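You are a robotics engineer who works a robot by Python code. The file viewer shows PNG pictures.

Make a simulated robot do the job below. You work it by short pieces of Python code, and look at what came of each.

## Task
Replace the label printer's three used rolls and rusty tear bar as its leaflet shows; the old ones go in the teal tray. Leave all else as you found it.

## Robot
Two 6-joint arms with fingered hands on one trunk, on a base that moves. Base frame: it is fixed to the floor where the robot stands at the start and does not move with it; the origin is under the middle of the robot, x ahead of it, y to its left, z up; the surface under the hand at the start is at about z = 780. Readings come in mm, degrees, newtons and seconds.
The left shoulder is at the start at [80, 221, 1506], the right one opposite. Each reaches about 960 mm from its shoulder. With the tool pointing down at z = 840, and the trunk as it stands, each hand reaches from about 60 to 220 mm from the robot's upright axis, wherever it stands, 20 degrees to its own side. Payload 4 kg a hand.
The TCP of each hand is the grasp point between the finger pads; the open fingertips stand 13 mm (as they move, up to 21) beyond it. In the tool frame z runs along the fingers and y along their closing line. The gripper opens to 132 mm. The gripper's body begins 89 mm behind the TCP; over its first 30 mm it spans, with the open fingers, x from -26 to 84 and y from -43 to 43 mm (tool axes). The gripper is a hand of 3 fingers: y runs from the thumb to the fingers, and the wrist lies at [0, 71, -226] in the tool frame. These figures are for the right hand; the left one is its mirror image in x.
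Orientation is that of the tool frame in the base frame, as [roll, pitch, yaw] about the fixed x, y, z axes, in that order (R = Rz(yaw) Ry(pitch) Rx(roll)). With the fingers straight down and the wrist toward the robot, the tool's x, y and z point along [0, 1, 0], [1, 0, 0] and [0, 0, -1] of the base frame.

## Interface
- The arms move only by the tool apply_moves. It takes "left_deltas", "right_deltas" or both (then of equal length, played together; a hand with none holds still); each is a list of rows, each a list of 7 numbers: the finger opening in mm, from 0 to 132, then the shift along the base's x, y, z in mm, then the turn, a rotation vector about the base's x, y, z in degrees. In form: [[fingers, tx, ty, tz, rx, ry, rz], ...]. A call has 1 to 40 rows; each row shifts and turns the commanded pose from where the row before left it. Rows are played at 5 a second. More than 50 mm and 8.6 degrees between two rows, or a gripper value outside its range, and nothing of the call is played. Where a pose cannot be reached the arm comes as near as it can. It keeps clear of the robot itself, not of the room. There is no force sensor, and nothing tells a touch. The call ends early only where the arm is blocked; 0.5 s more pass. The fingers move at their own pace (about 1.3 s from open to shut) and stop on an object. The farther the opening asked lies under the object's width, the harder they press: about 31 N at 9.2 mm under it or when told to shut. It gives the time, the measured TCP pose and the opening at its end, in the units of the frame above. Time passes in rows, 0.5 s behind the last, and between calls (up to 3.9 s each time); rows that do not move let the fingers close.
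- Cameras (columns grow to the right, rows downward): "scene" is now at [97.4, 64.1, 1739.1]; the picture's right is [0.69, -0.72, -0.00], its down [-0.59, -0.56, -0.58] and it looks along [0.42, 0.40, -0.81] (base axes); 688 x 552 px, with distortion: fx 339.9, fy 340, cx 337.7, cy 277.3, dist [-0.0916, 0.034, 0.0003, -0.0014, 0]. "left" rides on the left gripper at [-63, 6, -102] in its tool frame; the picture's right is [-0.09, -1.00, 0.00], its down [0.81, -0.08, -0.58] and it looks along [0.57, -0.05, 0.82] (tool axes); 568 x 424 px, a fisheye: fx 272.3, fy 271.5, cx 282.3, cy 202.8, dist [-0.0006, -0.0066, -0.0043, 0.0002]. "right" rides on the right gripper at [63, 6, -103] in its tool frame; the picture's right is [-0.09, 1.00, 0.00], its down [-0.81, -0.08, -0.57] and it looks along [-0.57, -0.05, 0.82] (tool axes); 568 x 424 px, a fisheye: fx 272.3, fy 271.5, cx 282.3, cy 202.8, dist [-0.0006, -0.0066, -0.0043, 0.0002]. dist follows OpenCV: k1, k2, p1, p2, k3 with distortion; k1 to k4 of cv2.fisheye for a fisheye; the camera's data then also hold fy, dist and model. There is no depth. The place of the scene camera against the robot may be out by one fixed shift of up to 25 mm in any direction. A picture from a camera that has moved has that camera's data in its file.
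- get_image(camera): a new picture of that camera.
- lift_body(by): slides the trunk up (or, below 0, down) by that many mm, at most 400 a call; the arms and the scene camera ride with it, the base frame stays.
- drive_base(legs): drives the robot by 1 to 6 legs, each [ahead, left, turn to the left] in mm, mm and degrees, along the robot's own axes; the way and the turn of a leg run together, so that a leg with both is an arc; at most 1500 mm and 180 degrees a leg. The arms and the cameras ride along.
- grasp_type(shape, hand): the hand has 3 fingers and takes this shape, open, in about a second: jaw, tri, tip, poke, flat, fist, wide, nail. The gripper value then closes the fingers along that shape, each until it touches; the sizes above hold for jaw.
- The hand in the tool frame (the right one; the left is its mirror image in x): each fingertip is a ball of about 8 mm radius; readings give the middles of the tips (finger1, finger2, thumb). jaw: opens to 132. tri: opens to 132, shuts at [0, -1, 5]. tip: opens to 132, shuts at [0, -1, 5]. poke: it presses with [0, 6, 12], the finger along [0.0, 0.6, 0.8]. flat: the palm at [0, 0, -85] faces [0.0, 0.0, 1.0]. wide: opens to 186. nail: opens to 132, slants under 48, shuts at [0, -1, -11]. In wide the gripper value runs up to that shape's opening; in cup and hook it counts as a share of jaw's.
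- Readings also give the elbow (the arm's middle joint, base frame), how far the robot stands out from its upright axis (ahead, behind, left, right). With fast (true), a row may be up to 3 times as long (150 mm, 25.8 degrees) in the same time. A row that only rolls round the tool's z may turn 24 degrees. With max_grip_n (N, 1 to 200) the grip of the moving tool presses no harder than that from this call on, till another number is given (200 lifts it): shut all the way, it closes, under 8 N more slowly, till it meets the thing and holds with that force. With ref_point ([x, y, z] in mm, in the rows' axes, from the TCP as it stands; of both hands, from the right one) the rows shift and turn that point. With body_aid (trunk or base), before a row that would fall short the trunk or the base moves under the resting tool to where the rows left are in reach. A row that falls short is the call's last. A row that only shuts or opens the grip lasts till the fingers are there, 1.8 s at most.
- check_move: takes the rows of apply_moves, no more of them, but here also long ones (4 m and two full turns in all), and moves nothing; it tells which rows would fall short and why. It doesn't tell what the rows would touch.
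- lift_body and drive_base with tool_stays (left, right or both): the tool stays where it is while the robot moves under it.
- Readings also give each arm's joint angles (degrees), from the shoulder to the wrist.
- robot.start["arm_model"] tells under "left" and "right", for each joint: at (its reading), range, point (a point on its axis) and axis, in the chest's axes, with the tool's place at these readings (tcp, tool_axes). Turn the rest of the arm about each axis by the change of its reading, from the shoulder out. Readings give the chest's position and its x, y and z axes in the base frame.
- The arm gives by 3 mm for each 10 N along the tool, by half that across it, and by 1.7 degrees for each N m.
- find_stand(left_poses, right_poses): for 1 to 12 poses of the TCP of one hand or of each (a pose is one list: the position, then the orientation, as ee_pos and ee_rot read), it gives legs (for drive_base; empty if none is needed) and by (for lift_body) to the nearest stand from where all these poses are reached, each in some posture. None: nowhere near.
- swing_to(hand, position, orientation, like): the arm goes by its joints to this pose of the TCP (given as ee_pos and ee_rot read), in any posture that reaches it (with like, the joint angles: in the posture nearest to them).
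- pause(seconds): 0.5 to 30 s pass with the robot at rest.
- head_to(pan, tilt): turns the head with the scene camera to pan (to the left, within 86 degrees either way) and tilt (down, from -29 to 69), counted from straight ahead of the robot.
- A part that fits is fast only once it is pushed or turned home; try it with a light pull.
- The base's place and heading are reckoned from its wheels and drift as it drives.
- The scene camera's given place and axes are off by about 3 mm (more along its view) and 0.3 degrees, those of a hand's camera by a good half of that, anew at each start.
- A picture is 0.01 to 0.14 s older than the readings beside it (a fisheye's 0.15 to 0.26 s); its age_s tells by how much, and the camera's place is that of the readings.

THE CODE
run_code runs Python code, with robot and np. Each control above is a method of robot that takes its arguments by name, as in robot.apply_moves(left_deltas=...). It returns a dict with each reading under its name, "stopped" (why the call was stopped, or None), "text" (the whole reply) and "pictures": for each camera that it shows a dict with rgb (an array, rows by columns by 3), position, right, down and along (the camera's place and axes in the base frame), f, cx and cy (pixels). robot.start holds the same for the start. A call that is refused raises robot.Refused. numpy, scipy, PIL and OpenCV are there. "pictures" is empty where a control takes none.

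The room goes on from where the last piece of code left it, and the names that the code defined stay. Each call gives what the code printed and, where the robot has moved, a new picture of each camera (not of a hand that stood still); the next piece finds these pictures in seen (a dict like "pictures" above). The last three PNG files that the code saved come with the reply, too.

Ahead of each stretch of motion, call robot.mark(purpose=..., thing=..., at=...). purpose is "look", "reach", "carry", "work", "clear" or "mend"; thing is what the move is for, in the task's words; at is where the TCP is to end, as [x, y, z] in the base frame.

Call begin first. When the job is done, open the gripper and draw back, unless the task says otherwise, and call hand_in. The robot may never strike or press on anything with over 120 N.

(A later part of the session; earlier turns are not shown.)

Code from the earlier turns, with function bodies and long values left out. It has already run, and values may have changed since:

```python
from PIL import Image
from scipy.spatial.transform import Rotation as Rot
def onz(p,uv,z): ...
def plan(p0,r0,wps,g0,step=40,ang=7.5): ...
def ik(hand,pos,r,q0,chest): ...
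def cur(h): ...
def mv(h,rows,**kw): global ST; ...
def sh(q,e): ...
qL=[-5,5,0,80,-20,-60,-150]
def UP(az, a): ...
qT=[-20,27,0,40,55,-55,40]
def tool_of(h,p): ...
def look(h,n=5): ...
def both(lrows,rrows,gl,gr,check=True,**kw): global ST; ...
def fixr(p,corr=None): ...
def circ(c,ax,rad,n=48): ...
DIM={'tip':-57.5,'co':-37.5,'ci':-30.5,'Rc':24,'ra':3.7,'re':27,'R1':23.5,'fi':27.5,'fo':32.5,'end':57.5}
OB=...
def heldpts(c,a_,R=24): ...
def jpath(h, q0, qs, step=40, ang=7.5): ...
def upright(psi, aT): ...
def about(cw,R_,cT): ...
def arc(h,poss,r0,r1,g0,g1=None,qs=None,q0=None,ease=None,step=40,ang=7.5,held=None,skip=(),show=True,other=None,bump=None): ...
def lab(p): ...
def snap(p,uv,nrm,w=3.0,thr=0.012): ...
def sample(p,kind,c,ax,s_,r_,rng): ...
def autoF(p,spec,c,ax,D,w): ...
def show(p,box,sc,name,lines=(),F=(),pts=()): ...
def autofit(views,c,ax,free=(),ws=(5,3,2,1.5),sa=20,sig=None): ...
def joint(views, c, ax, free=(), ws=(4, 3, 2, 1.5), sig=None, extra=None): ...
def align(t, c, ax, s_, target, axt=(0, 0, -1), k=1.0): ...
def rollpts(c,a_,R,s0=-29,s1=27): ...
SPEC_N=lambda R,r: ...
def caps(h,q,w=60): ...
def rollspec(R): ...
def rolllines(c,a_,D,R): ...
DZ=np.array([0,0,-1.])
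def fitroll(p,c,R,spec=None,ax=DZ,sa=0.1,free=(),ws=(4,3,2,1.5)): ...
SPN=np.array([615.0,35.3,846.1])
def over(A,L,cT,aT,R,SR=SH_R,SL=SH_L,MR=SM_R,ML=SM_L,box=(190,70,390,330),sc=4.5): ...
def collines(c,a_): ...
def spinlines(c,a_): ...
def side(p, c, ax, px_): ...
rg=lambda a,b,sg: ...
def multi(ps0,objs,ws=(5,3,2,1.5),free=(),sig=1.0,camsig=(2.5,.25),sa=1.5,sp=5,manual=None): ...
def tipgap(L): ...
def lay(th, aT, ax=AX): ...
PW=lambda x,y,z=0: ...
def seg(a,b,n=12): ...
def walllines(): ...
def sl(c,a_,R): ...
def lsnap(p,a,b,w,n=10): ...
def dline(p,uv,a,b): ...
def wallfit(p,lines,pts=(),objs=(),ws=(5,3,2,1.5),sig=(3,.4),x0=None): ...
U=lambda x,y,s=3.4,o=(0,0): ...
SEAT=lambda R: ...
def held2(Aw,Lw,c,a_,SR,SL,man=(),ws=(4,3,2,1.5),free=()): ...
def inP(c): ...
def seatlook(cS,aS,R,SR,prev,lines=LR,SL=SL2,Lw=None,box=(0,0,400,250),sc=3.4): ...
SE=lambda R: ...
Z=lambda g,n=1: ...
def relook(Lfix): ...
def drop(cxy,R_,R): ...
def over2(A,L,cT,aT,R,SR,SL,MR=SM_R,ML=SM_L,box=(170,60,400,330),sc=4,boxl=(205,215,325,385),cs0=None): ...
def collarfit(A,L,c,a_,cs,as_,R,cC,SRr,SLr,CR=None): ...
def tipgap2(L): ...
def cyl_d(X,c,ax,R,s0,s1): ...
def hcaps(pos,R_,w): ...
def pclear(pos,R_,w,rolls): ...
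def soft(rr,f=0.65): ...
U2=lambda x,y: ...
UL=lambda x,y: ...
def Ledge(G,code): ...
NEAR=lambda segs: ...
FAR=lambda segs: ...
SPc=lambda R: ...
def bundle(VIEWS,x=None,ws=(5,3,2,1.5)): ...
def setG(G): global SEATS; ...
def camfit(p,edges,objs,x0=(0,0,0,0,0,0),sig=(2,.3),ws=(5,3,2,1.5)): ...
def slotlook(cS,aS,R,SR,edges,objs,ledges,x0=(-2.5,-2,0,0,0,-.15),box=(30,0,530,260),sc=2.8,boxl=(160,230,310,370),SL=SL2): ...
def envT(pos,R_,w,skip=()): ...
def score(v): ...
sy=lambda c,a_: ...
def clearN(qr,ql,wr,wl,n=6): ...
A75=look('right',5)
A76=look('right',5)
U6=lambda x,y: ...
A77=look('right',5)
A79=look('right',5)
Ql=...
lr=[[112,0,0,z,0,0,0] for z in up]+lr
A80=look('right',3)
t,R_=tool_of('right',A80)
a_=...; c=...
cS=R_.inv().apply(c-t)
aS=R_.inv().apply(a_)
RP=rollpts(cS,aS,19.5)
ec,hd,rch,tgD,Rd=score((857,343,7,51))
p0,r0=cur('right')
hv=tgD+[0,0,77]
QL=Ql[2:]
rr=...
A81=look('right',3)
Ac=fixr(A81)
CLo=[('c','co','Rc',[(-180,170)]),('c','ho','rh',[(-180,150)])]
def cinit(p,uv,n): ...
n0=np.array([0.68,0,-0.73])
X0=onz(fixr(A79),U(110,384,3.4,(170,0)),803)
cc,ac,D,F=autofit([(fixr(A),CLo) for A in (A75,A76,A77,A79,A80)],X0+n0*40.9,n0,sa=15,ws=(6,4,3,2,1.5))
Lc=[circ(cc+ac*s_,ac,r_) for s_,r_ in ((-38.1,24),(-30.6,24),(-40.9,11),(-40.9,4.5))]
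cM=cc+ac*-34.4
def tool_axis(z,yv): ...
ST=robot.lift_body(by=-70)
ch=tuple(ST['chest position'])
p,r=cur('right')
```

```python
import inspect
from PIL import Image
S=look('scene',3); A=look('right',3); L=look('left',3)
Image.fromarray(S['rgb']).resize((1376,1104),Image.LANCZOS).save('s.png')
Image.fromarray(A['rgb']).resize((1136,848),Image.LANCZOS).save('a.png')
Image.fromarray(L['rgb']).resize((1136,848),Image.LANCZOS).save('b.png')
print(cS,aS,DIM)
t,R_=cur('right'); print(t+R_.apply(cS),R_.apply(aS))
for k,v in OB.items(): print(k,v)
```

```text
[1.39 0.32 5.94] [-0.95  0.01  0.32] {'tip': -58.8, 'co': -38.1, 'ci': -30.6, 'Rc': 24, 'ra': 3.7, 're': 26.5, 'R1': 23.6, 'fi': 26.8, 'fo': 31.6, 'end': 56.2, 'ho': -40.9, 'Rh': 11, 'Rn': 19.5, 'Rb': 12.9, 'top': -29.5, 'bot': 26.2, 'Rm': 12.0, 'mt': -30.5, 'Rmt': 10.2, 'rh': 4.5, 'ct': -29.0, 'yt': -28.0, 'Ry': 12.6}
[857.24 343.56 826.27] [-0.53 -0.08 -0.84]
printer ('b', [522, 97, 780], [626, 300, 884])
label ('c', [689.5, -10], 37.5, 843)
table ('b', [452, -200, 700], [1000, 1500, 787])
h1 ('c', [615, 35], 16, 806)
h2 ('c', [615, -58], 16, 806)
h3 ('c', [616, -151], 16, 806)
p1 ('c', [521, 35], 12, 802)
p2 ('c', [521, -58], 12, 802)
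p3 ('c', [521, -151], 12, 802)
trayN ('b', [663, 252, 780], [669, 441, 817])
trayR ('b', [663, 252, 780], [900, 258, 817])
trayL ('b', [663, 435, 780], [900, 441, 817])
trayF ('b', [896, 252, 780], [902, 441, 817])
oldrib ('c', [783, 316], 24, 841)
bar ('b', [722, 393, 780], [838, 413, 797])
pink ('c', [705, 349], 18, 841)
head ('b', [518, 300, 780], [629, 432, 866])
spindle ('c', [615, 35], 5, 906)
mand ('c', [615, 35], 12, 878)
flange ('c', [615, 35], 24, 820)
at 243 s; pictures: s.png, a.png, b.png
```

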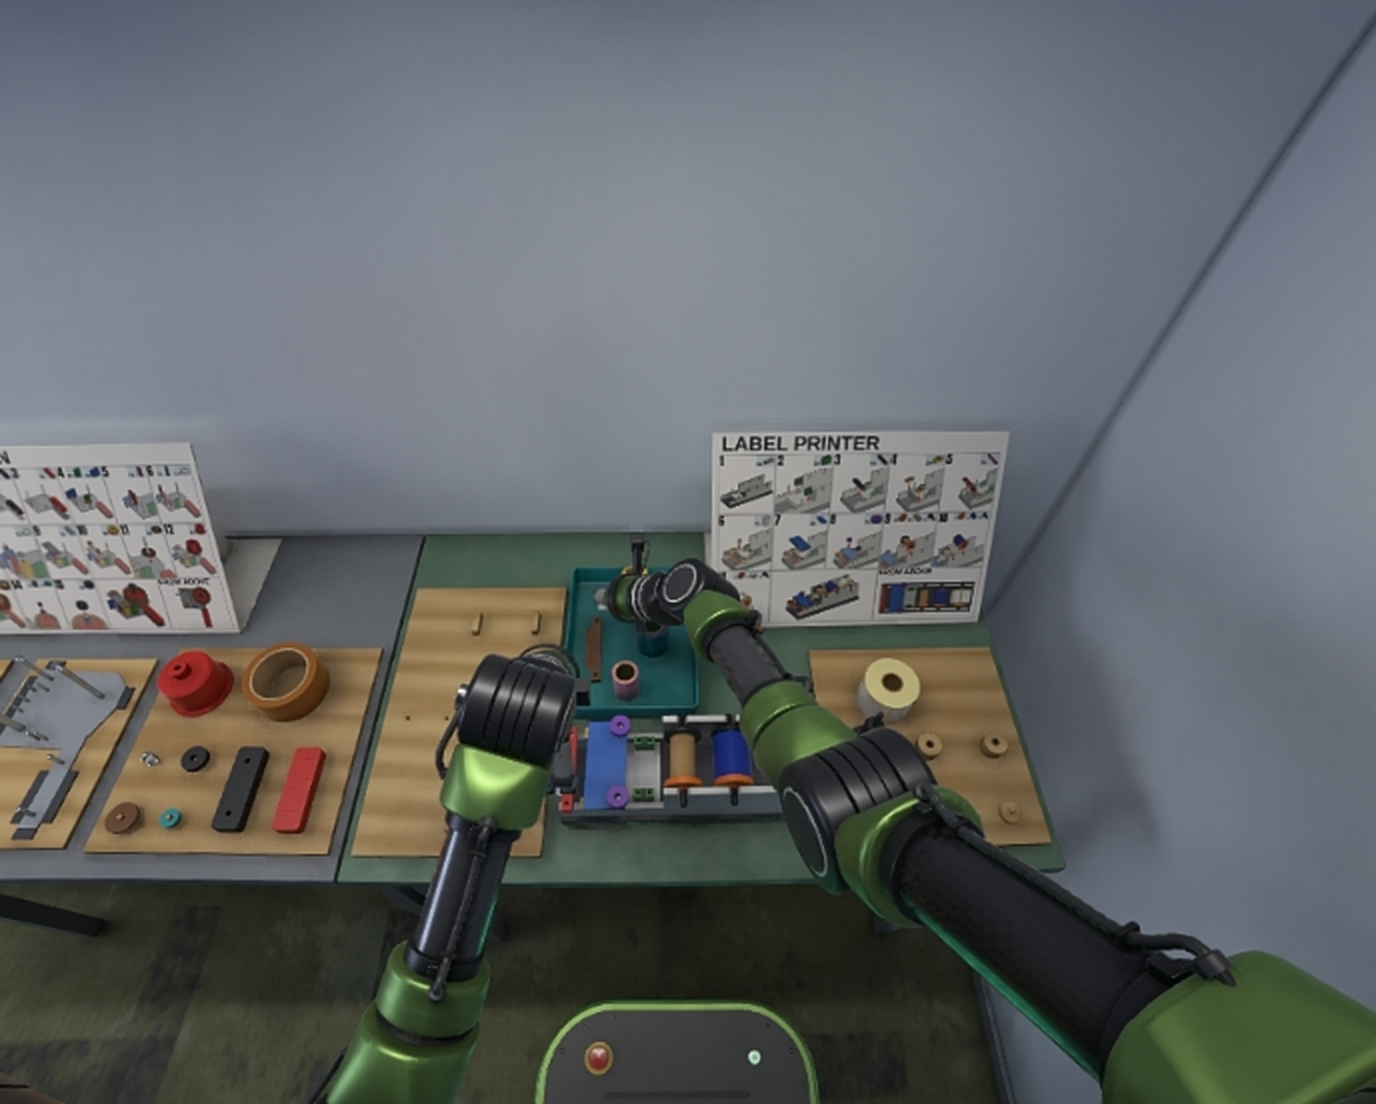

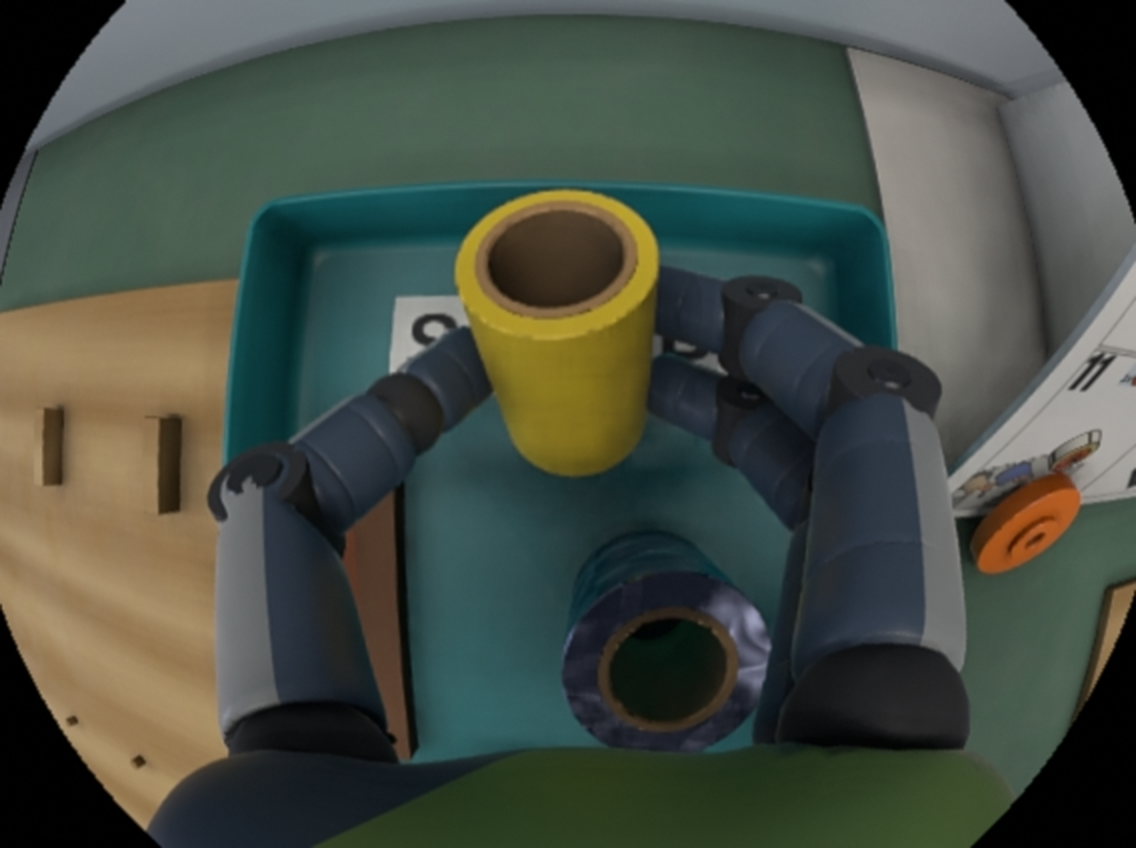

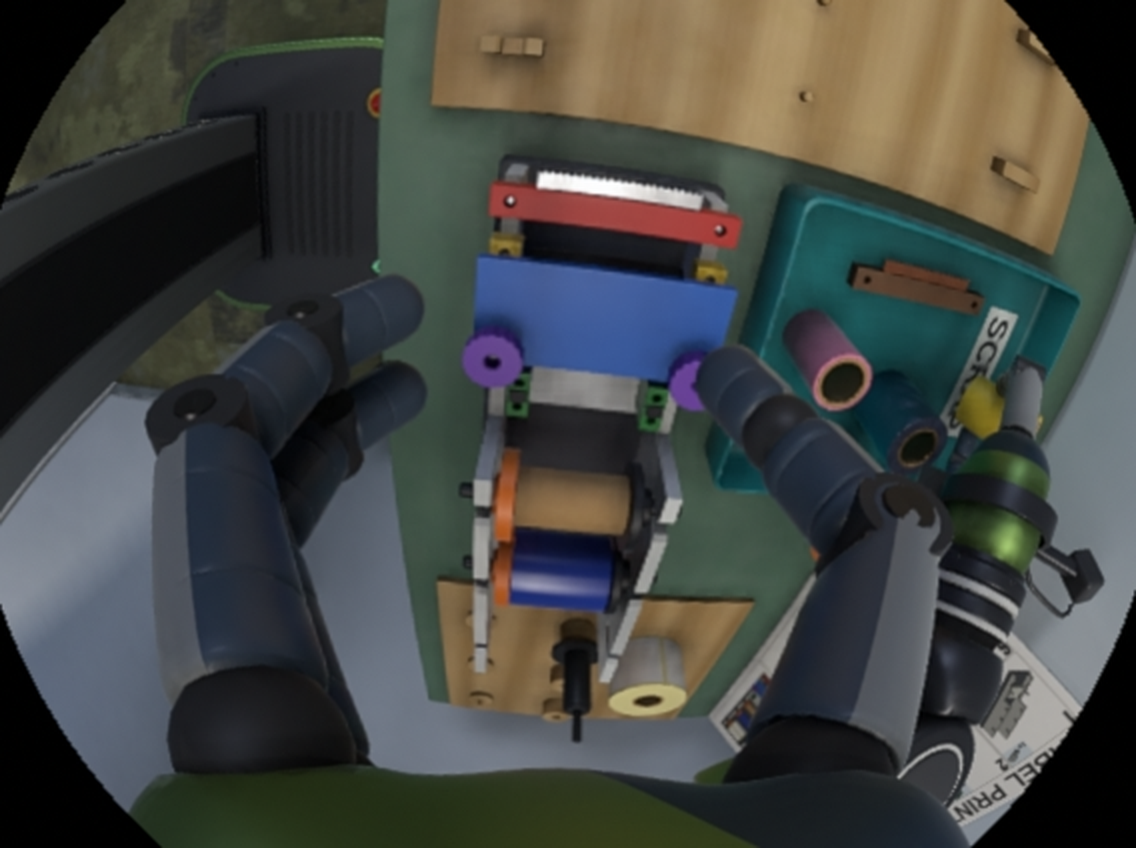

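```python
t,R_=cur('right')
for a in (51,47,45,43,40):
    Rn=UP(7,a); c=Rn.apply(cS); ax=Rn.apply(aS); dn=np.array([0,0,-1.])-ax*(-ax[2]); dn/=np.linalg.norm(dn)
    low=c+ax*26.2+dn*19.5; p=np.array([854,343.3,785-low[2]]); 
    q,e=ik('right',p,Rn,ST['right_joint angles'],tuple(ST['chest position']))
    print(a,np.round(p,1),'com-edge',np.round((c-1.65*ax-low)[:2],1),envT(p,Rn,36,()),envT(p,Rn,50,()),sh(q,e))
```

```text
51 [854.  343.3 821.3] com-edge [-1.4 -0.2] [(13, 'f2b', 'oldrib'), (14, 'f2m', 'oldrib')] [(14, 'f2b', 'oldrib'), (16, 'f2a', 'table')] [-21, 37, 0, 31, 58, -37, 51]
47 [854.  343.3 820.7] com-edge [-3.8 -0.5] [(9, 'f2b', 'oldrib'), (11, 'f2m', 'oldrib')] [(10, 'f2b', 'oldrib'), (13, 'f2m', 'oldrib')] [-21, 35, 0, 33, 62, -34, 45]
45 [854.  343.3 820.4] com-edge [-4.9 -0.7] [(7, 'f2b', 'oldrib'), (10, 'f2m', 'oldrib')] [(8, 'f2b', 'oldrib'), (12, 'f2m', 'oldrib')] [-21, 34, 0, 33, 64, -33, 41]
43 [854.  343.3 820. ] com-edge [-6.1 -0.9] [(5, 'f2b', 'oldrib'), (9, 'f2m', 'oldrib')] [(6, 'f2b', 'oldrib'), (11, 'f2m', 'oldrib')] [-21, 33, 0, 33, 67, -32, 37]
40 [854.  343.3 819.3] com-edge [-7.8 -1.2] [(1, 'f2b', 'oldrib'), (8, 'f2m', 'oldrib')] [(2, 'f2b', 'oldrib'), (10, 'f2m', 'oldrib')] [-22, 32, 0, 33, 73, -30, 30]
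at 243 s; pictures: none, as the robot has not moved
```

```python
robot.mark(purpose='carry',thing='used yellow roll into the teal tray',at=[855,343.3,820])
t,R_=cur('right')
rows=soft(plan(t,R_,[([855,343.3,820],UP(7,46),24,6)],24))+Z(24,1)
mv('right',rows)
robot.mark(purpose='clear',thing='used yellow roll',at=[855,343.3,820])
mv('right',[[38,0,0,0,0,0,0],[42,0,0,0,0,0,0],[48,0,0,0,0,0,0],[54,0,0,0,0,0,0]])
ST=robot.pause(seconds=0.5)
A=look('right',2); L=look('left',2)
Image.fromarray(A['rgb']).resize((1136,848),Image.LANCZOS).save('a.png')
```

```text
right t 244.6 [854.0, 342.3, 819.1] [-179.8, -43.5, 7.0] w 34.6 q [-20.9, 33.5, 0.0, 35.1, 61.7, -34.8, 44.6]
right t 246.1 [854.1, 342.1, 819.2] [-179.8, -43.5, 7.0] w 53.8 q [-20.9, 33.4, 0.0, 35.1, 61.7, -34.8, 44.6]
at 247 s; pictures: scene, right, a.png
```

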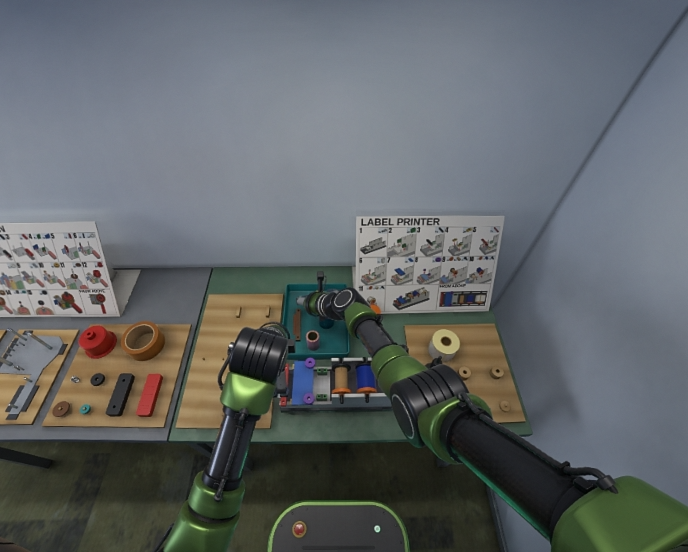

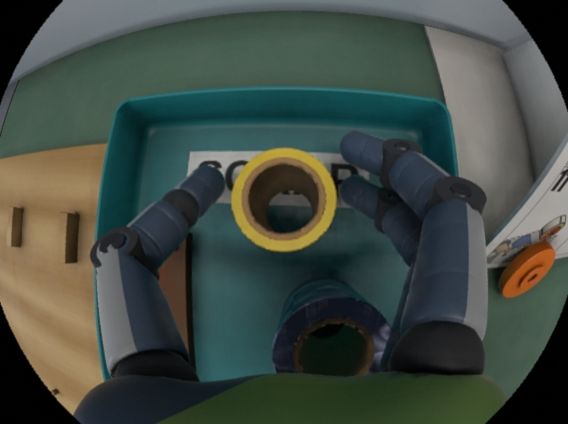

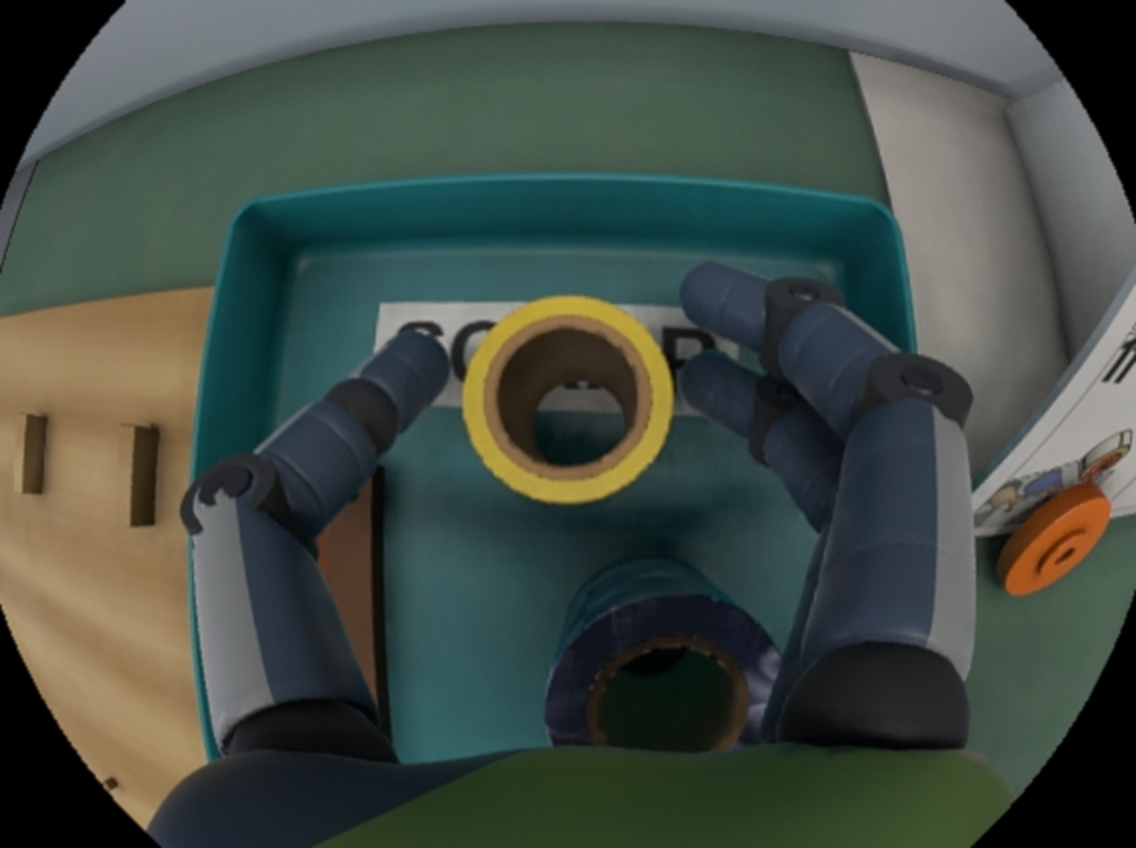

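```python
for k in ['SR2','SR3','SRc','SRs','SL2','SLs','SLt','SM_R','SM_L','MLt','MLb','MRb','SF','SF2','CL_L','CLo','SPEC_T','SPEC_T2','WATCH','WAIT','RCORR','qP','qH','qT','qL','RP']:
    v=globals().get(k); print(k, v if not isinstance(v,Rot) else v.as_euler('xyz',degrees=True))
```

```text
SR2 [('c', 'co', 'Rc', [(-150, 150)]), ('c', 'ci', 'Rc', [(-65, 65)]), ('c', 'tip', 'ra', [(100, 260)]), ('s', 0, 'ra', [(1, -55, -44), (-1, -55, -44)]), ('s', 0, 'Rn', [(1, 10, 22), (-1, 5, 22)]), ('c', 'bot', 'Rn', [(-60, 60)])]
SR3 [('c', 'co', 'Rc', [(-150, 150)]), ('c', 'ci', 'Rc', [(-65, 65)]), ('c', 'tip', 'ra', [(100, 260)]), ('s', 0, 'ra', [(1, -55, -44), (-1, -55, -44)]), ('c', 'ho', 'Rh', [(-80, 80)]), ('c', 'bot', 'Rn', [(-60, 60)])]
SRc [('c', 'co', 'Rc', [(-60, 0), (80, 150), (-150, -100)]), ('c', 'ci', 'Rc', [(-65, 0)]), ('c', 'tip', 'ra', [(100, 260)]), ('s', 0, 'ra', [(1, -55, -44), (-1, -55, -44)]), ('c', 'ho', 'Rh', [(-80, 80)])]
SRs [('c', 'co', 'Rc', [(-60, 60)]), ('c', 'ci', 'Rc', [(-65, 65)]), ('c', 'tip', 'ra', [(100, 260)]), ('s', 0, 'ra', [(1, -56, -52), (-1, -56, -52)]), ('c', 'bot', 'Rn', [(-60, 60)])]
SL2 [('s', 0, 'ra', [(1, -56, -45), (-1, -56, -45), (1, 44, 54), (-1, 44, 54)])]
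SLs [('c', 'co', 'Rc', [(-150, 150)]), ('c', 'ci', 'Rc', [(-65, 65)]), ('c', 'tip', 'ra', [(100, 260)]), ('s', 0, 'ra', [(1, -55, -44), (-1, -55, -44)]), ('s', 0, 'Rn', [(1, -22, -10), (-1, -22, -10)]), ('c', 'fo', 'Rc', [(-60, -20), (20, 60)]), ('c', 'end', 'ra', [(-50, 50)]), ('s', 0, 'ra', [(1, 52, 55), (-1, 52, 55)])]
SLt [('c', 'co', 'Rc', [(-150, 150)]), ('c', 'ci', 'Rc', [(-65, 65)]), ('c', 'tip', 'ra', [(100, 260)]), ('s', 0, 'ra', [(1, -55, -44), (-1, -55, -44)]), ('s', 0, 'Rn', [(1, -22, -10), (-1, -22, -10)]), ('c', 'fo', 'Rc', [(-60, -20), (20, 60)])]
SM_R [('c', 'fi', 'Rc', [(90, 125), (-125, -90)]), ('c', 'fo', 'Rc', [(-65, 65)]), ('s', 0, 'Rm', [(1, -18, 5), (-1, -18, 5)]), ('c', 'fi', 'Rm', [(-60, 60)])]
SM_L [('c', 'fi', 'Rc', [(90, 130), (-130, -90)]), ('c', 'fo', 'Rc', [(-30, 30)]), ('s', 0, 'Rm', [(1, -25, 5), (-1, -25, 5)])]
MLt [('c', 'fi', 'Rc', [(90, 130), (-130, -90)]), ('c', 'fo', 'Rc', [(-30, 30)]), ('s', 0, 'Rm', [(1, -25, 5), (-1, -25, 5)]), ('s', 0, 'ra', [(1, -54, -40), (-1, -54, -40)])]
MLb [('c', 'fi', 'Rc', [(70, 125), (-125, -90)]), ('s', 0, 'Rm', [(1, -20, 5), (-1, -20, 5)]), ('c', 'fi', 'Rm', [(-60, 60)])]
MRb [('c', 'fi', 'Rc', [(70, 100), (-100, -70)]), ('c', 'fo', 'Rc', [(-65, 65)]), ('c', 'fi', 'Rm', [(-60, 60)])]
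SF [('c', 'fi', 'Rc', [(70, 100), (-100, -70)]), ('c', 'fo', 'Rc', [(-65, 65)])]
SF2 [('c', 'fi', 'Rc', [(70, 120), (-120, -70)]), ('c', 'fo', 'Rc', [(-65, 65)]), ('c', 'fi', 'Rm', [(-60, 60)])]
CL_L [('c', 'co', 'Rc', [(115, 160), (-160, -115), (160, 200)]), ('c', 'ci', 'Rc', [(-50, 50)]), ('c', 'ho', 'rh', [(-180, 170)])]
CLo [('c', 'co', 'Rc', [(-180, 170)]), ('c', 'ho', 'rh', [(-180, 150)])]
SPEC_T [('c', 'co', 'Rc', [(85, 160), (-160, -85)]), ('c', 'ci', 'Rc', [(-60, 60)]), ('c', 'tip', 'ra', [(100, 260)]), ('s', 0, 'ra', [(1, -55, -48), (-1, -55, -48)])]
SPEC_T2 [('c', 'co', 'Rc', [(115, 160), (-160, -115)]), ('c', 'ci', 'Rc', [(-50, 50)]), ('c', 'tip', 'ra', [(100, 260)]), ('s', 0, 'ra', [(1, -55, -48), (-1, -55, -48)])]
WATCH (array([668., 172., 925.]), Rotation.from_matrix(array([[-0.34, -0.94, -0.  ],
                            [-0.94,  0.34,  0.  ],
                            [ 0.  ,  0.  , -1.  ]])))
WAIT (array([555., 410., 965.]), Rotation.from_matrix(array([[-0.03, -1.  , -0.  ],
                            [-1.  ,  0.03,  0.  ],
                            [ 0.  ,  0.  , -1.  ]])))
RCORR [-2.9 -0.7 -1. ]
qP [-40, 15, 0, 65, -38, -100, -45]
qH [20, -10, 0, 70, 95, -60, -20]
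qT [-20, 27, 0, 40, 55, -55, 40]
qL [-5, 5, 0, 80, -20, -60, -150]
RP [[ 23.13   6.51 -20.71]
 [ 22.73  -1.53 -21.67]
 [ 23.39  -9.3  -19.44]
 [ 25.01 -15.45 -14.42]
 [ 27.3  -18.92  -7.46]
 [ 29.87 -19.11   0.23]
 [ 32.26 -15.99   7.32]
 [ 34.08 -10.1   12.59]
 [ 35.    -2.45  15.11]
 [ 34.86   5.63  14.47]
 [ 33.69  12.75  10.76]
 [ 31.69  17.67   4.63]
 [ 29.21  19.54  -2.86]
 [ 26.68  18.05 -10.41]
 [ 24.52  13.44 -16.72]
 [ 23.13   6.51 -20.71]
 [-29.99   7.04  -2.98]
 [-30.39  -1.    -3.94]
 [-29.72  -8.77  -1.71]
 [-28.11 -14.93   3.31]
 [-25.82 -18.4   10.27]
 [-23.25 -18.59  17.96]
 [-20.85 -15.47  25.05]
 [-19.04  -9.58  30.32]
 [-18.12  -1.93  32.84]
 [-18.26   6.16  32.2 ]
 [-19.42  13.27  28.49]
 [-21.42  18.19  22.36]
 [-23.9   20.07  14.87]
 [-26.44  18.57   7.32]
 [-28.59  13.96   1.01]
 [-29.99   7.04  -2.98]]
at 247 s; pictures: none, as the robot has not moved
```

```python
ch=tuple(ST['chest position']); qLn=np.array(ST['left_joint angles'])
OB['yellow']=('c',[838,341],21,841)
LAB=np.array([689.5,-10,812.5])
for az in (5,12,20,28,35):
  for a in (60,):
    Rn=UP(az,a); p=np.array([689.5,-10,824])-Rn.apply([0,0,4.5])
    q,e=ik('right',p,Rn,qT,ch); p2=p+[615-689.5,45,32.8]; q2,e2=ik('right',p2,Rn,q,ch); p3=p2+[0,0,97]; q3,e3=ik('right',p3,Rn,q2,ch)
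    print(az,a,sh(q,e),sh(q2,e2),sh(q3,e3),envT(p,Rn,92,('label',)),envT(p2,Rn,90,('label','spindle','mand','flange')))
```

```text
5 60 [21, 5, 0, 85, 48, -86, 51] [19, -9, 0, 104, 48, -88, 57] [19, -7, 0, 119, 49, -99, 69] [(9, 'palm', 'spindle'), (13, 'thb', 'mand')] [(-5, 'thm', 'printer'), (-4, 'tha', 'printer')]
12 60 [22, 7, 0, 82, 48, -92, 45] [20, -7, 0, 102, 48, -95, 52] [20, -5, 0, 117, 51, -105, 64] [(9, 'thb', 'mand'), (12, 'thb', 'spindle')] [(-3, 'thm', 'printer'), (-1, 'tha', 'printer')]
20 60 [23, 10, 0, 78, 47, -98, 38] [21, -4, 0, 100, 49, -102, 45] [21, -2, 0, 114, 52, -112, 59] [(5, 'thb', 'mand'), (7, 'thm', 'mand')] [(1, 'thm', 'printer'), (3, 'tha', 'printer')]
28 60 [24, 13, 0, 74, 46, -103, 32] [22, -1, 0, 97, 48, -108, 39] [21, -1, 0, 111, 52, -115, 53] ERR 13 [(1, 'thb', 'mand'), (2, 'thm', 'mand')] [(6, 'thm', 'printer'), (7, 'tha', 'printer')]
35 60 [24, 16, 0, 70, 44, -108, 26] [22, 1, 0, 94, 47, -113, 34] [20, 0, 0, 109, 51, -115, 47] ERR 35 [(0, 'thb', 'mand'), (1, 'thm', 'mand')] [(10, 'tha', 'printer'), (11, 'thm', 'printer')]
at 247 s; pictures: none, as the robot has not moved
```

```python
t,R_=cur('right'); RL=UP(12,60); pG=np.array([689.5,-10,826])-RL.apply([0,0,4.5])+np.array([2.8,1.8,1.8]); print(pG)
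r1=plan(t,R_,[(t+[-3,0,48],R_,54,24)],54)
t1=t+[-3,0,48]
r2,Q=arc('right',[t1,[835,325,895],[775,200,935],[712,50,920],pG+[2,8,62],pG+[0,0,48]],R_,RL,54,90,qs=(ST['right_joint angles'],[22,7,0,82,48,-92,45]),other=qLn,step=45)
print(robot.check_move(right_deltas=r1+soft(r2))['text'])
```

```text
[690.1   -8.67 831.7 ]
[832. 321. 898.] [-19, 23, 0, 67, 43, -50, 70] (45, 'tha', 'yellow') (118, 'link', 'thb')
[813. 288. 916.] [-16, 18, 0, 77, 41, -58, 73] (61, 'f1a', 'leaf') (132, 'link', 'thb')
[797. 251. 928.] [-12, 15, 0, 84, 42, -65, 73] (67, 'f1a', 'leaf') (156, 'palm', 'thb')
[780. 212. 935.] [-8, 12, 0, 90, 43, -71, 72] (84, 'f1a', 'leaf') (181, 'palm', 'thb')
[763. 173. 934.] [-3, 10, 0, 93, 44, -77, 70] (98, 'f1a', 'leaf') (205, 'thb', 'thb')
[747. 134. 932.] [2, 8, 0, 96, 46, -82, 67] (102, 'f2a', 'label') (232, 'thb', 'thb')
[730.  95. 927.] [7, 7, 0, 97, 47, -87, 64] (74, 'f2a', 'label') (263, 'thb', 'thb')
[715.  57. 921.] [13, 6, 0, 97, 49, -92, 61] (61, 'f2a', 'label') (296, 'thb', 'thm')
[699.  19. 909.] [18, 6, 0, 96, 49, -96, 57] (48, 'f2a', 'label') (313, 'upper', 'wrist')
[690.  -9. 880.] [22, 7, 0, 91, 49, -97, 52] (23, 'f2a', 'label') (316, 'upper', 'wrist')
right 10 rows; ik err 0.0 env (23, 'f2a', 'label') arms (118, 'link', 'thb') j6 97 j7 73
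every row is in reach
right fingertips at the last pose, as now bent (base frame): [[710.0, -39.0, 882.0], [690.0, -44.0, 870.0], [685.0, 27.0, 877.0]]
at 247 s; pictures: scene
```

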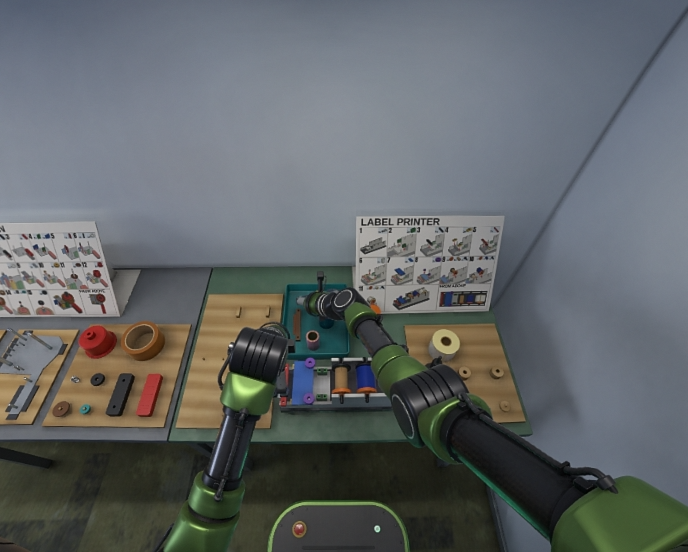

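```python
robot.mark(purpose='reach',thing='new label roll',at=[float(x) for x in pG+[0,0,48]])
mv('right',r1+soft(r2)); ST=robot.pause(seconds=0.5)
A=look('right',5); t,R_=tool_of('right',A); Ac=fixr(A); print(t,cur('right')[0])
DIM['Rn']=37.5
c0=LAB+[2.8,1.8,1.8]
show(Ac,(100,0,480,380),2.6,'a.png',rolllines(c0,DZ,DIM,37.5));
```

```text
right t 250.2 [690.9, -9.9, 882.5] [179.9, -30.5, 12.0] w 87.5 q [22.2, 6.5, 0.0, 91.3, 49.1, -97.5, 51.2]
[689.97 -10.2  882.09] [690.7 -10.3 882.7]
at 251 s; pictures: scene, right, a.png
```

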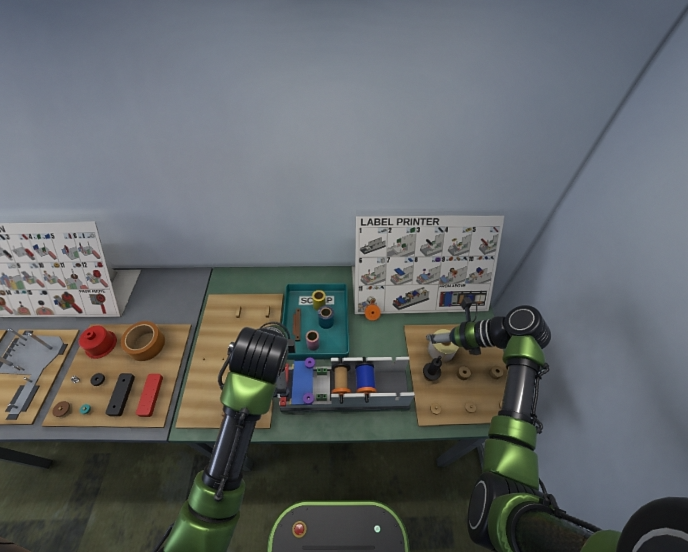

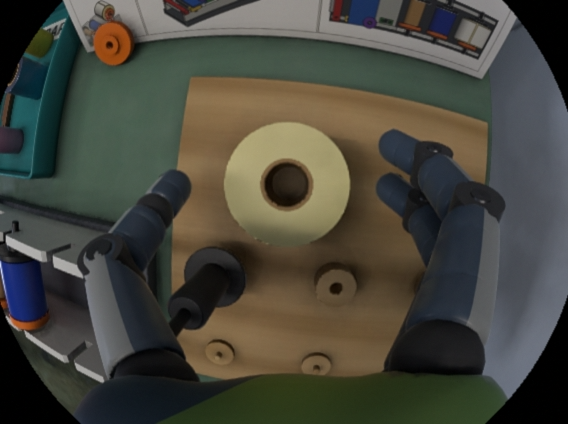

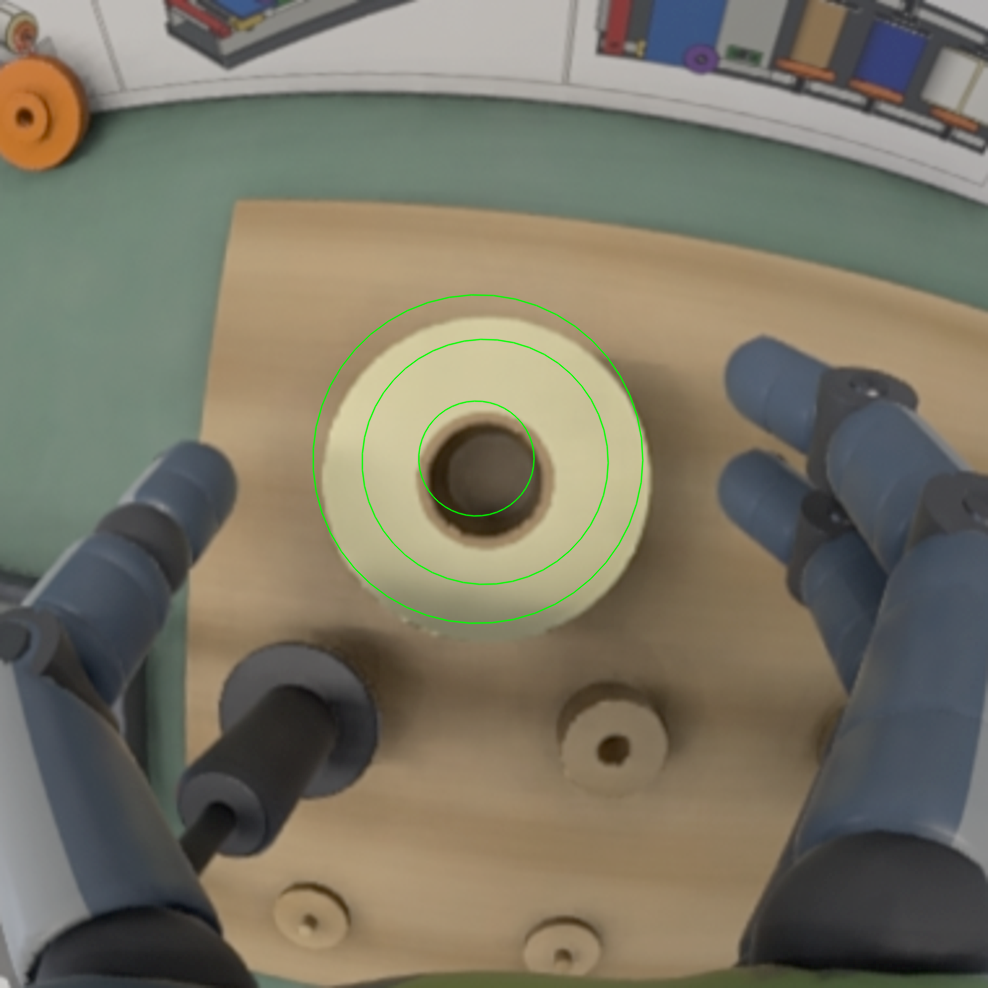

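```python
A_hov=A; DIM['Rk']=15.3
SLAB=[('c','top','Rn',[(-180,175)]),('c','top','Rk',[(-180,170)]),('c','top','Rb',[(-180,170)])]
c0=np.array([688.3,-10.5,814.0])
cl,al,D,F=autofit([(Ac,SLAB)],c0,DZ,sa=0.2,free=('Rk','Rb'),sig=[1,1],ws=(4,2,1.5,1.2))
print(cl,D['Rk'],D['Rb'])
SSP=[('c','fi','Rc',[(70,290)]),('s',0,'Rm',[(1,-25,15),(-1,-25,15)]),('c','mt','Rmt',[(-100,100)]),('s',0,'ra',[(1,-48,-38),(-1,-48,-38)])]
cs,as_,D2,F2=autofit([(Ac,SSP)],SPN,DZ,sa=1,ws=(5,3,2,1.5))
print(cs,np.degrees(as_[:2]))
show(Ac,(150,100,370,360),4,'a.png',rolllines(cl,al,D,37.5)+[circ(cs+as_*s_,as_,r_) for s_,r_ in ((26.8,24),(31.6,24),(-30.5,10.2),(-28,12))],F[0]+F2[0]);
```

```text
rms px 0.17909850117075912 sd [0.09 0.09 0.18 0.19 0.19] {'Rk': np.float64(15.56), 'Rb': np.float64(12.95)}
[687.63 -10.83 812.63] 15.563551470079261 12.946544018018633
rms px 0.371682783882743 sd [0.3  0.19 0.53 0.15 0.12] {}
[611.88  34.45 844.79] [0.11 0.26]
at 251 s; pictures: a.png
```

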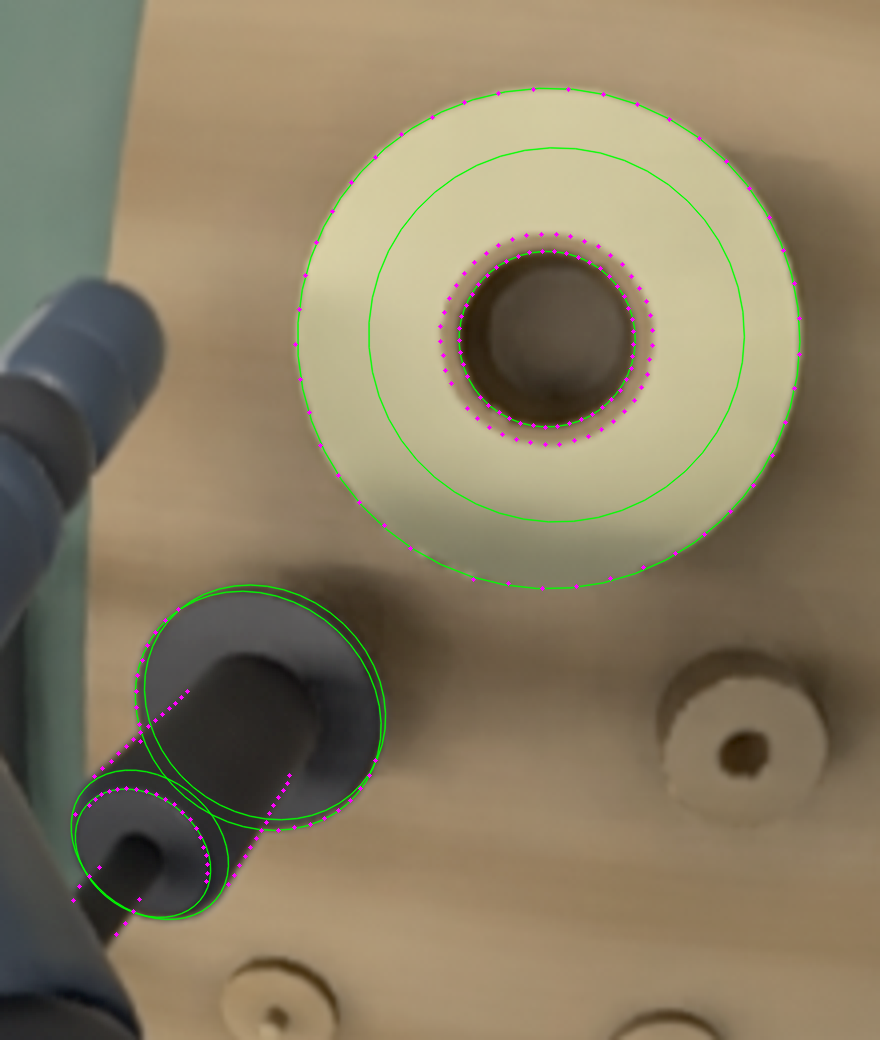

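```python
DIM['Rk']=15.55
t,R_=tool_of('right',A); tc,Rc_=cur('right')
pG=np.array([cl[0],cl[1],827.0])-RL.apply([0,-0.6,4.3]); print(pG,pG-t)
robot.mark(purpose='reach',thing='new label roll',at=[float(x) for x in pG])
rows=soft(plan(t,R_,[(pG+[0,0,30],RL,88,25),(pG,RL,88,16)],88))
mv('right',rows+Z(88,1))
ST=robot.pause(seconds=0.5)
A=look('right',4); Ac=fixr(A); t,R_=tool_of('right',A)
c1,a1,D,F=autofit([(Ac,SLAB)],cl,DZ,sa=0.2,ws=(6,3,1.5,1.2)); print(c1,'in tool',R_.inv().apply(c1+[0,0,827-c1[2]]-t), ST['right_fingertips'])
```

```text
[685.65 -11.87 830.72] [ -4.31  -1.67 -51.36]
right t 252.5 [685.8, -10.9, 828.7] [-180.0, -29.8, 11.9] w 86.9 q [22.5, 6.7, 0.0, 82.4, 48.4, -92.3, 44.8]
rms px 0.18934712003799883 sd [0.07 0.08 0.07 0.16 0.18] {}
[687.16  -9.72 813.82] in tool [0.31 0.79 2.53] [[11.6, 51.9, 5.7], [-12.0, 51.8, 5.1], [-0.2, -53.0, 4.3]]
at 253 s; pictures: scene, right
```

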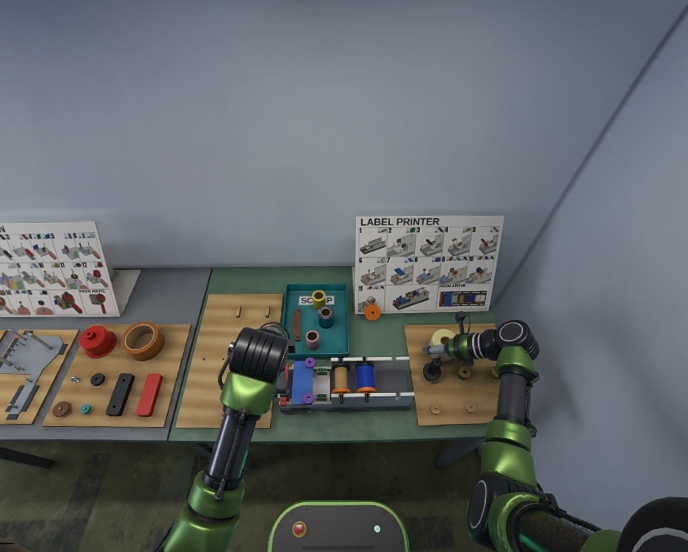

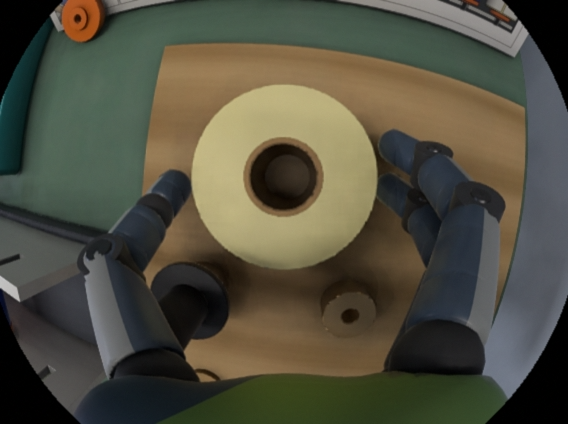

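```python
mv('right',[[76,0,0,0,0,0,0],[60,0,0,0,0,0,0],[60,0,0,0,0,0,0]],max_grip_n=28)
ST=robot.pause(seconds=0.5)
A=look('right',5); Ac=fixr(A); t,R_=tool_of('right',A)
SLAB2=SLAB+[('c','bot','Rb',[(-180,170)])]
c1,a1,D,F=autofit([(Ac,SLAB)],c1,DZ,sa=2,ws=(4,2,1.5,1.2)); print(c1,np.degrees(a1[:2]))
c1,a1,D,F=autofit([(Ac,SLAB2)],c1,a1,sa=2,ws=(2,1.5,1.2)); print(c1,np.degrees(a1[:2]),ST['right_fingertips'])
cT=R_.inv().apply(c1-t); aT=R_.inv().apply(a1); print(cT,aT)
show(Ac,(170,60,410,300),4,'a.png',rolllines(c1,a1,D,37.5)+[circ(c1+a1*26.2,a1,12.9)],F[0]);
```

```text
right t 254.7 [687.0, -11.3, 828.8] [179.9, -29.8, 12.0] w 65.3 q [22.4, 6.6, 0.0, 82.3, 48.3, -92.1, 44.8]
rms px 0.17713045855590792 sd [0.11 0.1  0.07 0.24 0.24] {}
[686.99 -10.22 814.08] [0.06 0.49]
rms px 0.24696985019112594 sd [0.04 0.03 0.07 0.08 0.07] {}
[687.11 -10.19 814.12] [0.32 0.56] [[12.0, 42.2, 5.0], [-12.1, 42.7, 5.6], [-0.5, -41.2, 4.3]]
[-6.37  1.39 13.53] [-0.49 -0.01  0.87]
at 255 s; pictures: scene, right, a.png
```

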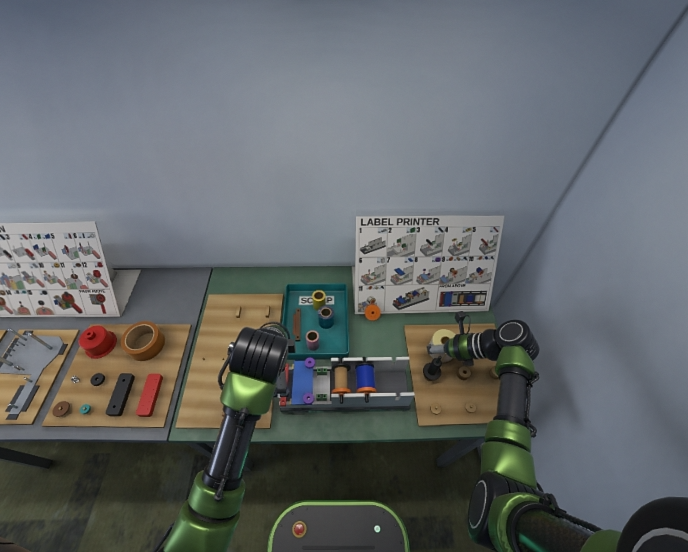

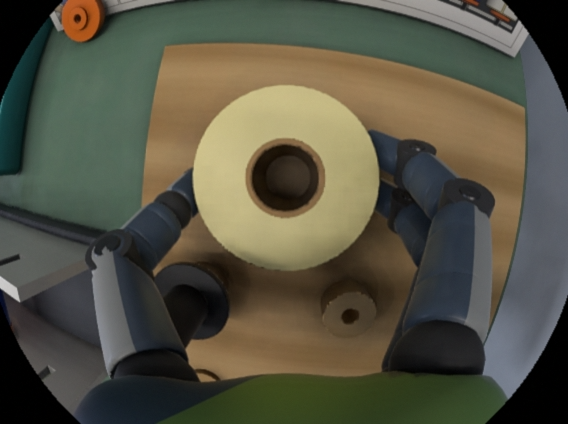

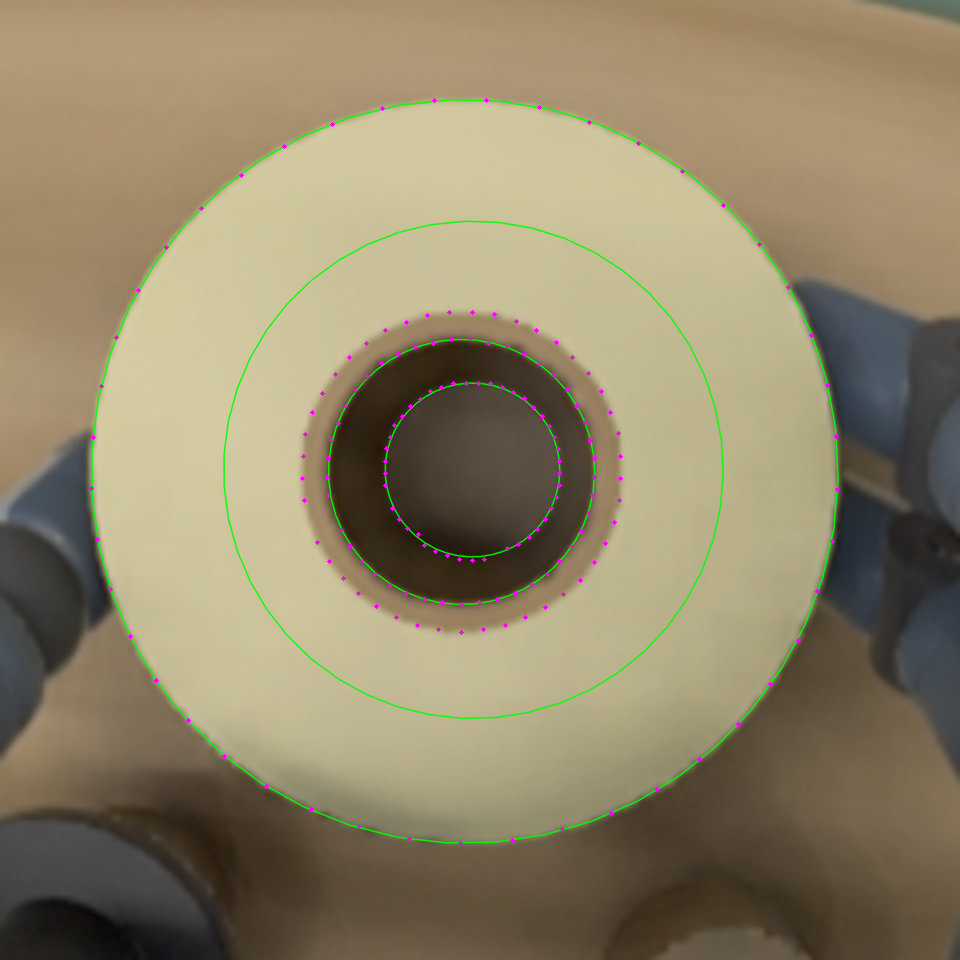

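```python
OB.pop('label',None)
t,R_=tool_of('right',A)
cs_=np.array([611.9,34.6,845.5])
dxy=cs_-c1; top=np.array([t[0]+dxy[0],t[1]+dxy[1],t[2]+(cs_[2]+97-c1[2])]); print(top)
hp=np.array([R_.inv().apply(x-t) for s_ in (-29.5,0,26.2) for x in circ(c1+a1*s_,a1,37.5,24)])
rows,Q=arc('right',[t,t+[0,0,40],t+[-3,2,85],t+[-14,8,122],top+[22,-13,8],top],R_,R_,55,held=hp,step=32,skip=('table',))
print(robot.check_move(right_deltas=soft(rows))['text'])
```

```text
[610.4   35.67 957.41]
[686.  -9. 858.] [22, 6, 0, 87, 49, -95, 49] (15, 'thb', 'spindle') 
[685.  -9. 886.] [22, 6, 0, 92, 49, -98, 52] (27, 'thb', 'spindle') 
[683.  -7. 915.] [22, 6, 0, 97, 50, -101, 56] (32, 'held', 'mand') 
[676.  -4. 942.] [22, 6, 0, 102, 50, -104, 60] (32, 'held', 'spindle') 
[658.   7. 960.] [22, 3, 0, 108, 51, -106, 63] (16, 'held', 'spindle') 
[634.  22. 965.] [21, -1, 0, 114, 51, -107, 65] (20, 'held', 'spindle') 
[610.  36. 957.] [20, -5, 0, 117, 51, -105, 64] (31, 'held', 'spindle') 
right 7 rows; ik err 0.0 env (15, 'thb', 'spindle') arms  j6 107 j7 65
every row is in reach
right fingertips at the last pose, as now bent (base frame): [[633.0, -4.0, 959.0], [612.0, -8.0, 947.0], [605.0, 75.0, 954.0]]
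at 255 s; pictures: scene
```

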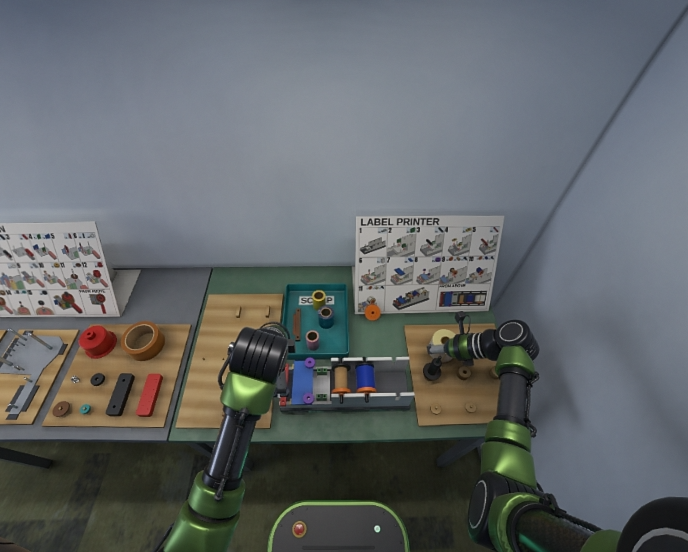

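```python
robot.mark(purpose='carry',thing='new label roll onto its spindle',at=[float(x) for x in top])
mv('right',[[55,0,0,8,0,0,0]]+[[rows[0][0],rows[0][1],rows[0][2],rows[0][3]-8]+rows[0][4:]]+soft(rows[1:]))
ST=robot.pause(seconds=0.5)
A=look('right',6); Ac=fixr(A); t,R_=tool_of('right',A); L=look('left',5)
c1,a1,D,F=autofit([(Ac,SLAB)],t+R_.apply(cT),R_.apply(aT),sa=3,ws=(5,3,1.5,1.2)); print(c1,np.degrees(a1[:2]))
c1,a1,D,F=autofit([(Ac,SLAB2)],c1,a1,sa=3,ws=(2,1.5,1.2)); print(c1,np.degrees(a1[:2]),ST['right_fingertips'])
print(R_.inv().apply(c1-t),R_.inv().apply(a1))
Ag=dict(Ac); Ag['rgb']=(255*(Ac['rgb']/255.)**0.55).astype(np.uint8); Ag.pop('_lab',None)
show(Ag,(236,128,336,228),9,'a.png',[circ(c1+a1*26.2,a1,12.9),circ(c1+a1*-29.5,a1,12.9)]);
show(L,(230,280,360,400),7,'b.png',rolllines(c1,a1,D,37.5));
```

```text
right t 257.4 [611.5, 33.8, 957.6] [179.9, -29.8, 12.0] w 64.8 q [20.3, -4.9, 0.0, 117.1, 51.0, -105.7, 64.0]
rms px 0.16677630193455317 sd [0.11 0.1  0.07 0.25 0.24] {}
[612.85  32.63 942.08] [1.12 0.98]
rms px 0.27260770664835426 sd [0.04 0.04 0.07 0.09 0.08] {}
[612.83  32.61 942.12] [1.08 0.9 ] [[12.0, 42.2, 5.0], [-12.1, 42.7, 5.6], [0.1, -39.7, 3.3]]
[-6.37  1.56 13.63] [-0.48 -0.01  0.88]
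at 258 s; pictures: scene, right, a.png, b.png
```

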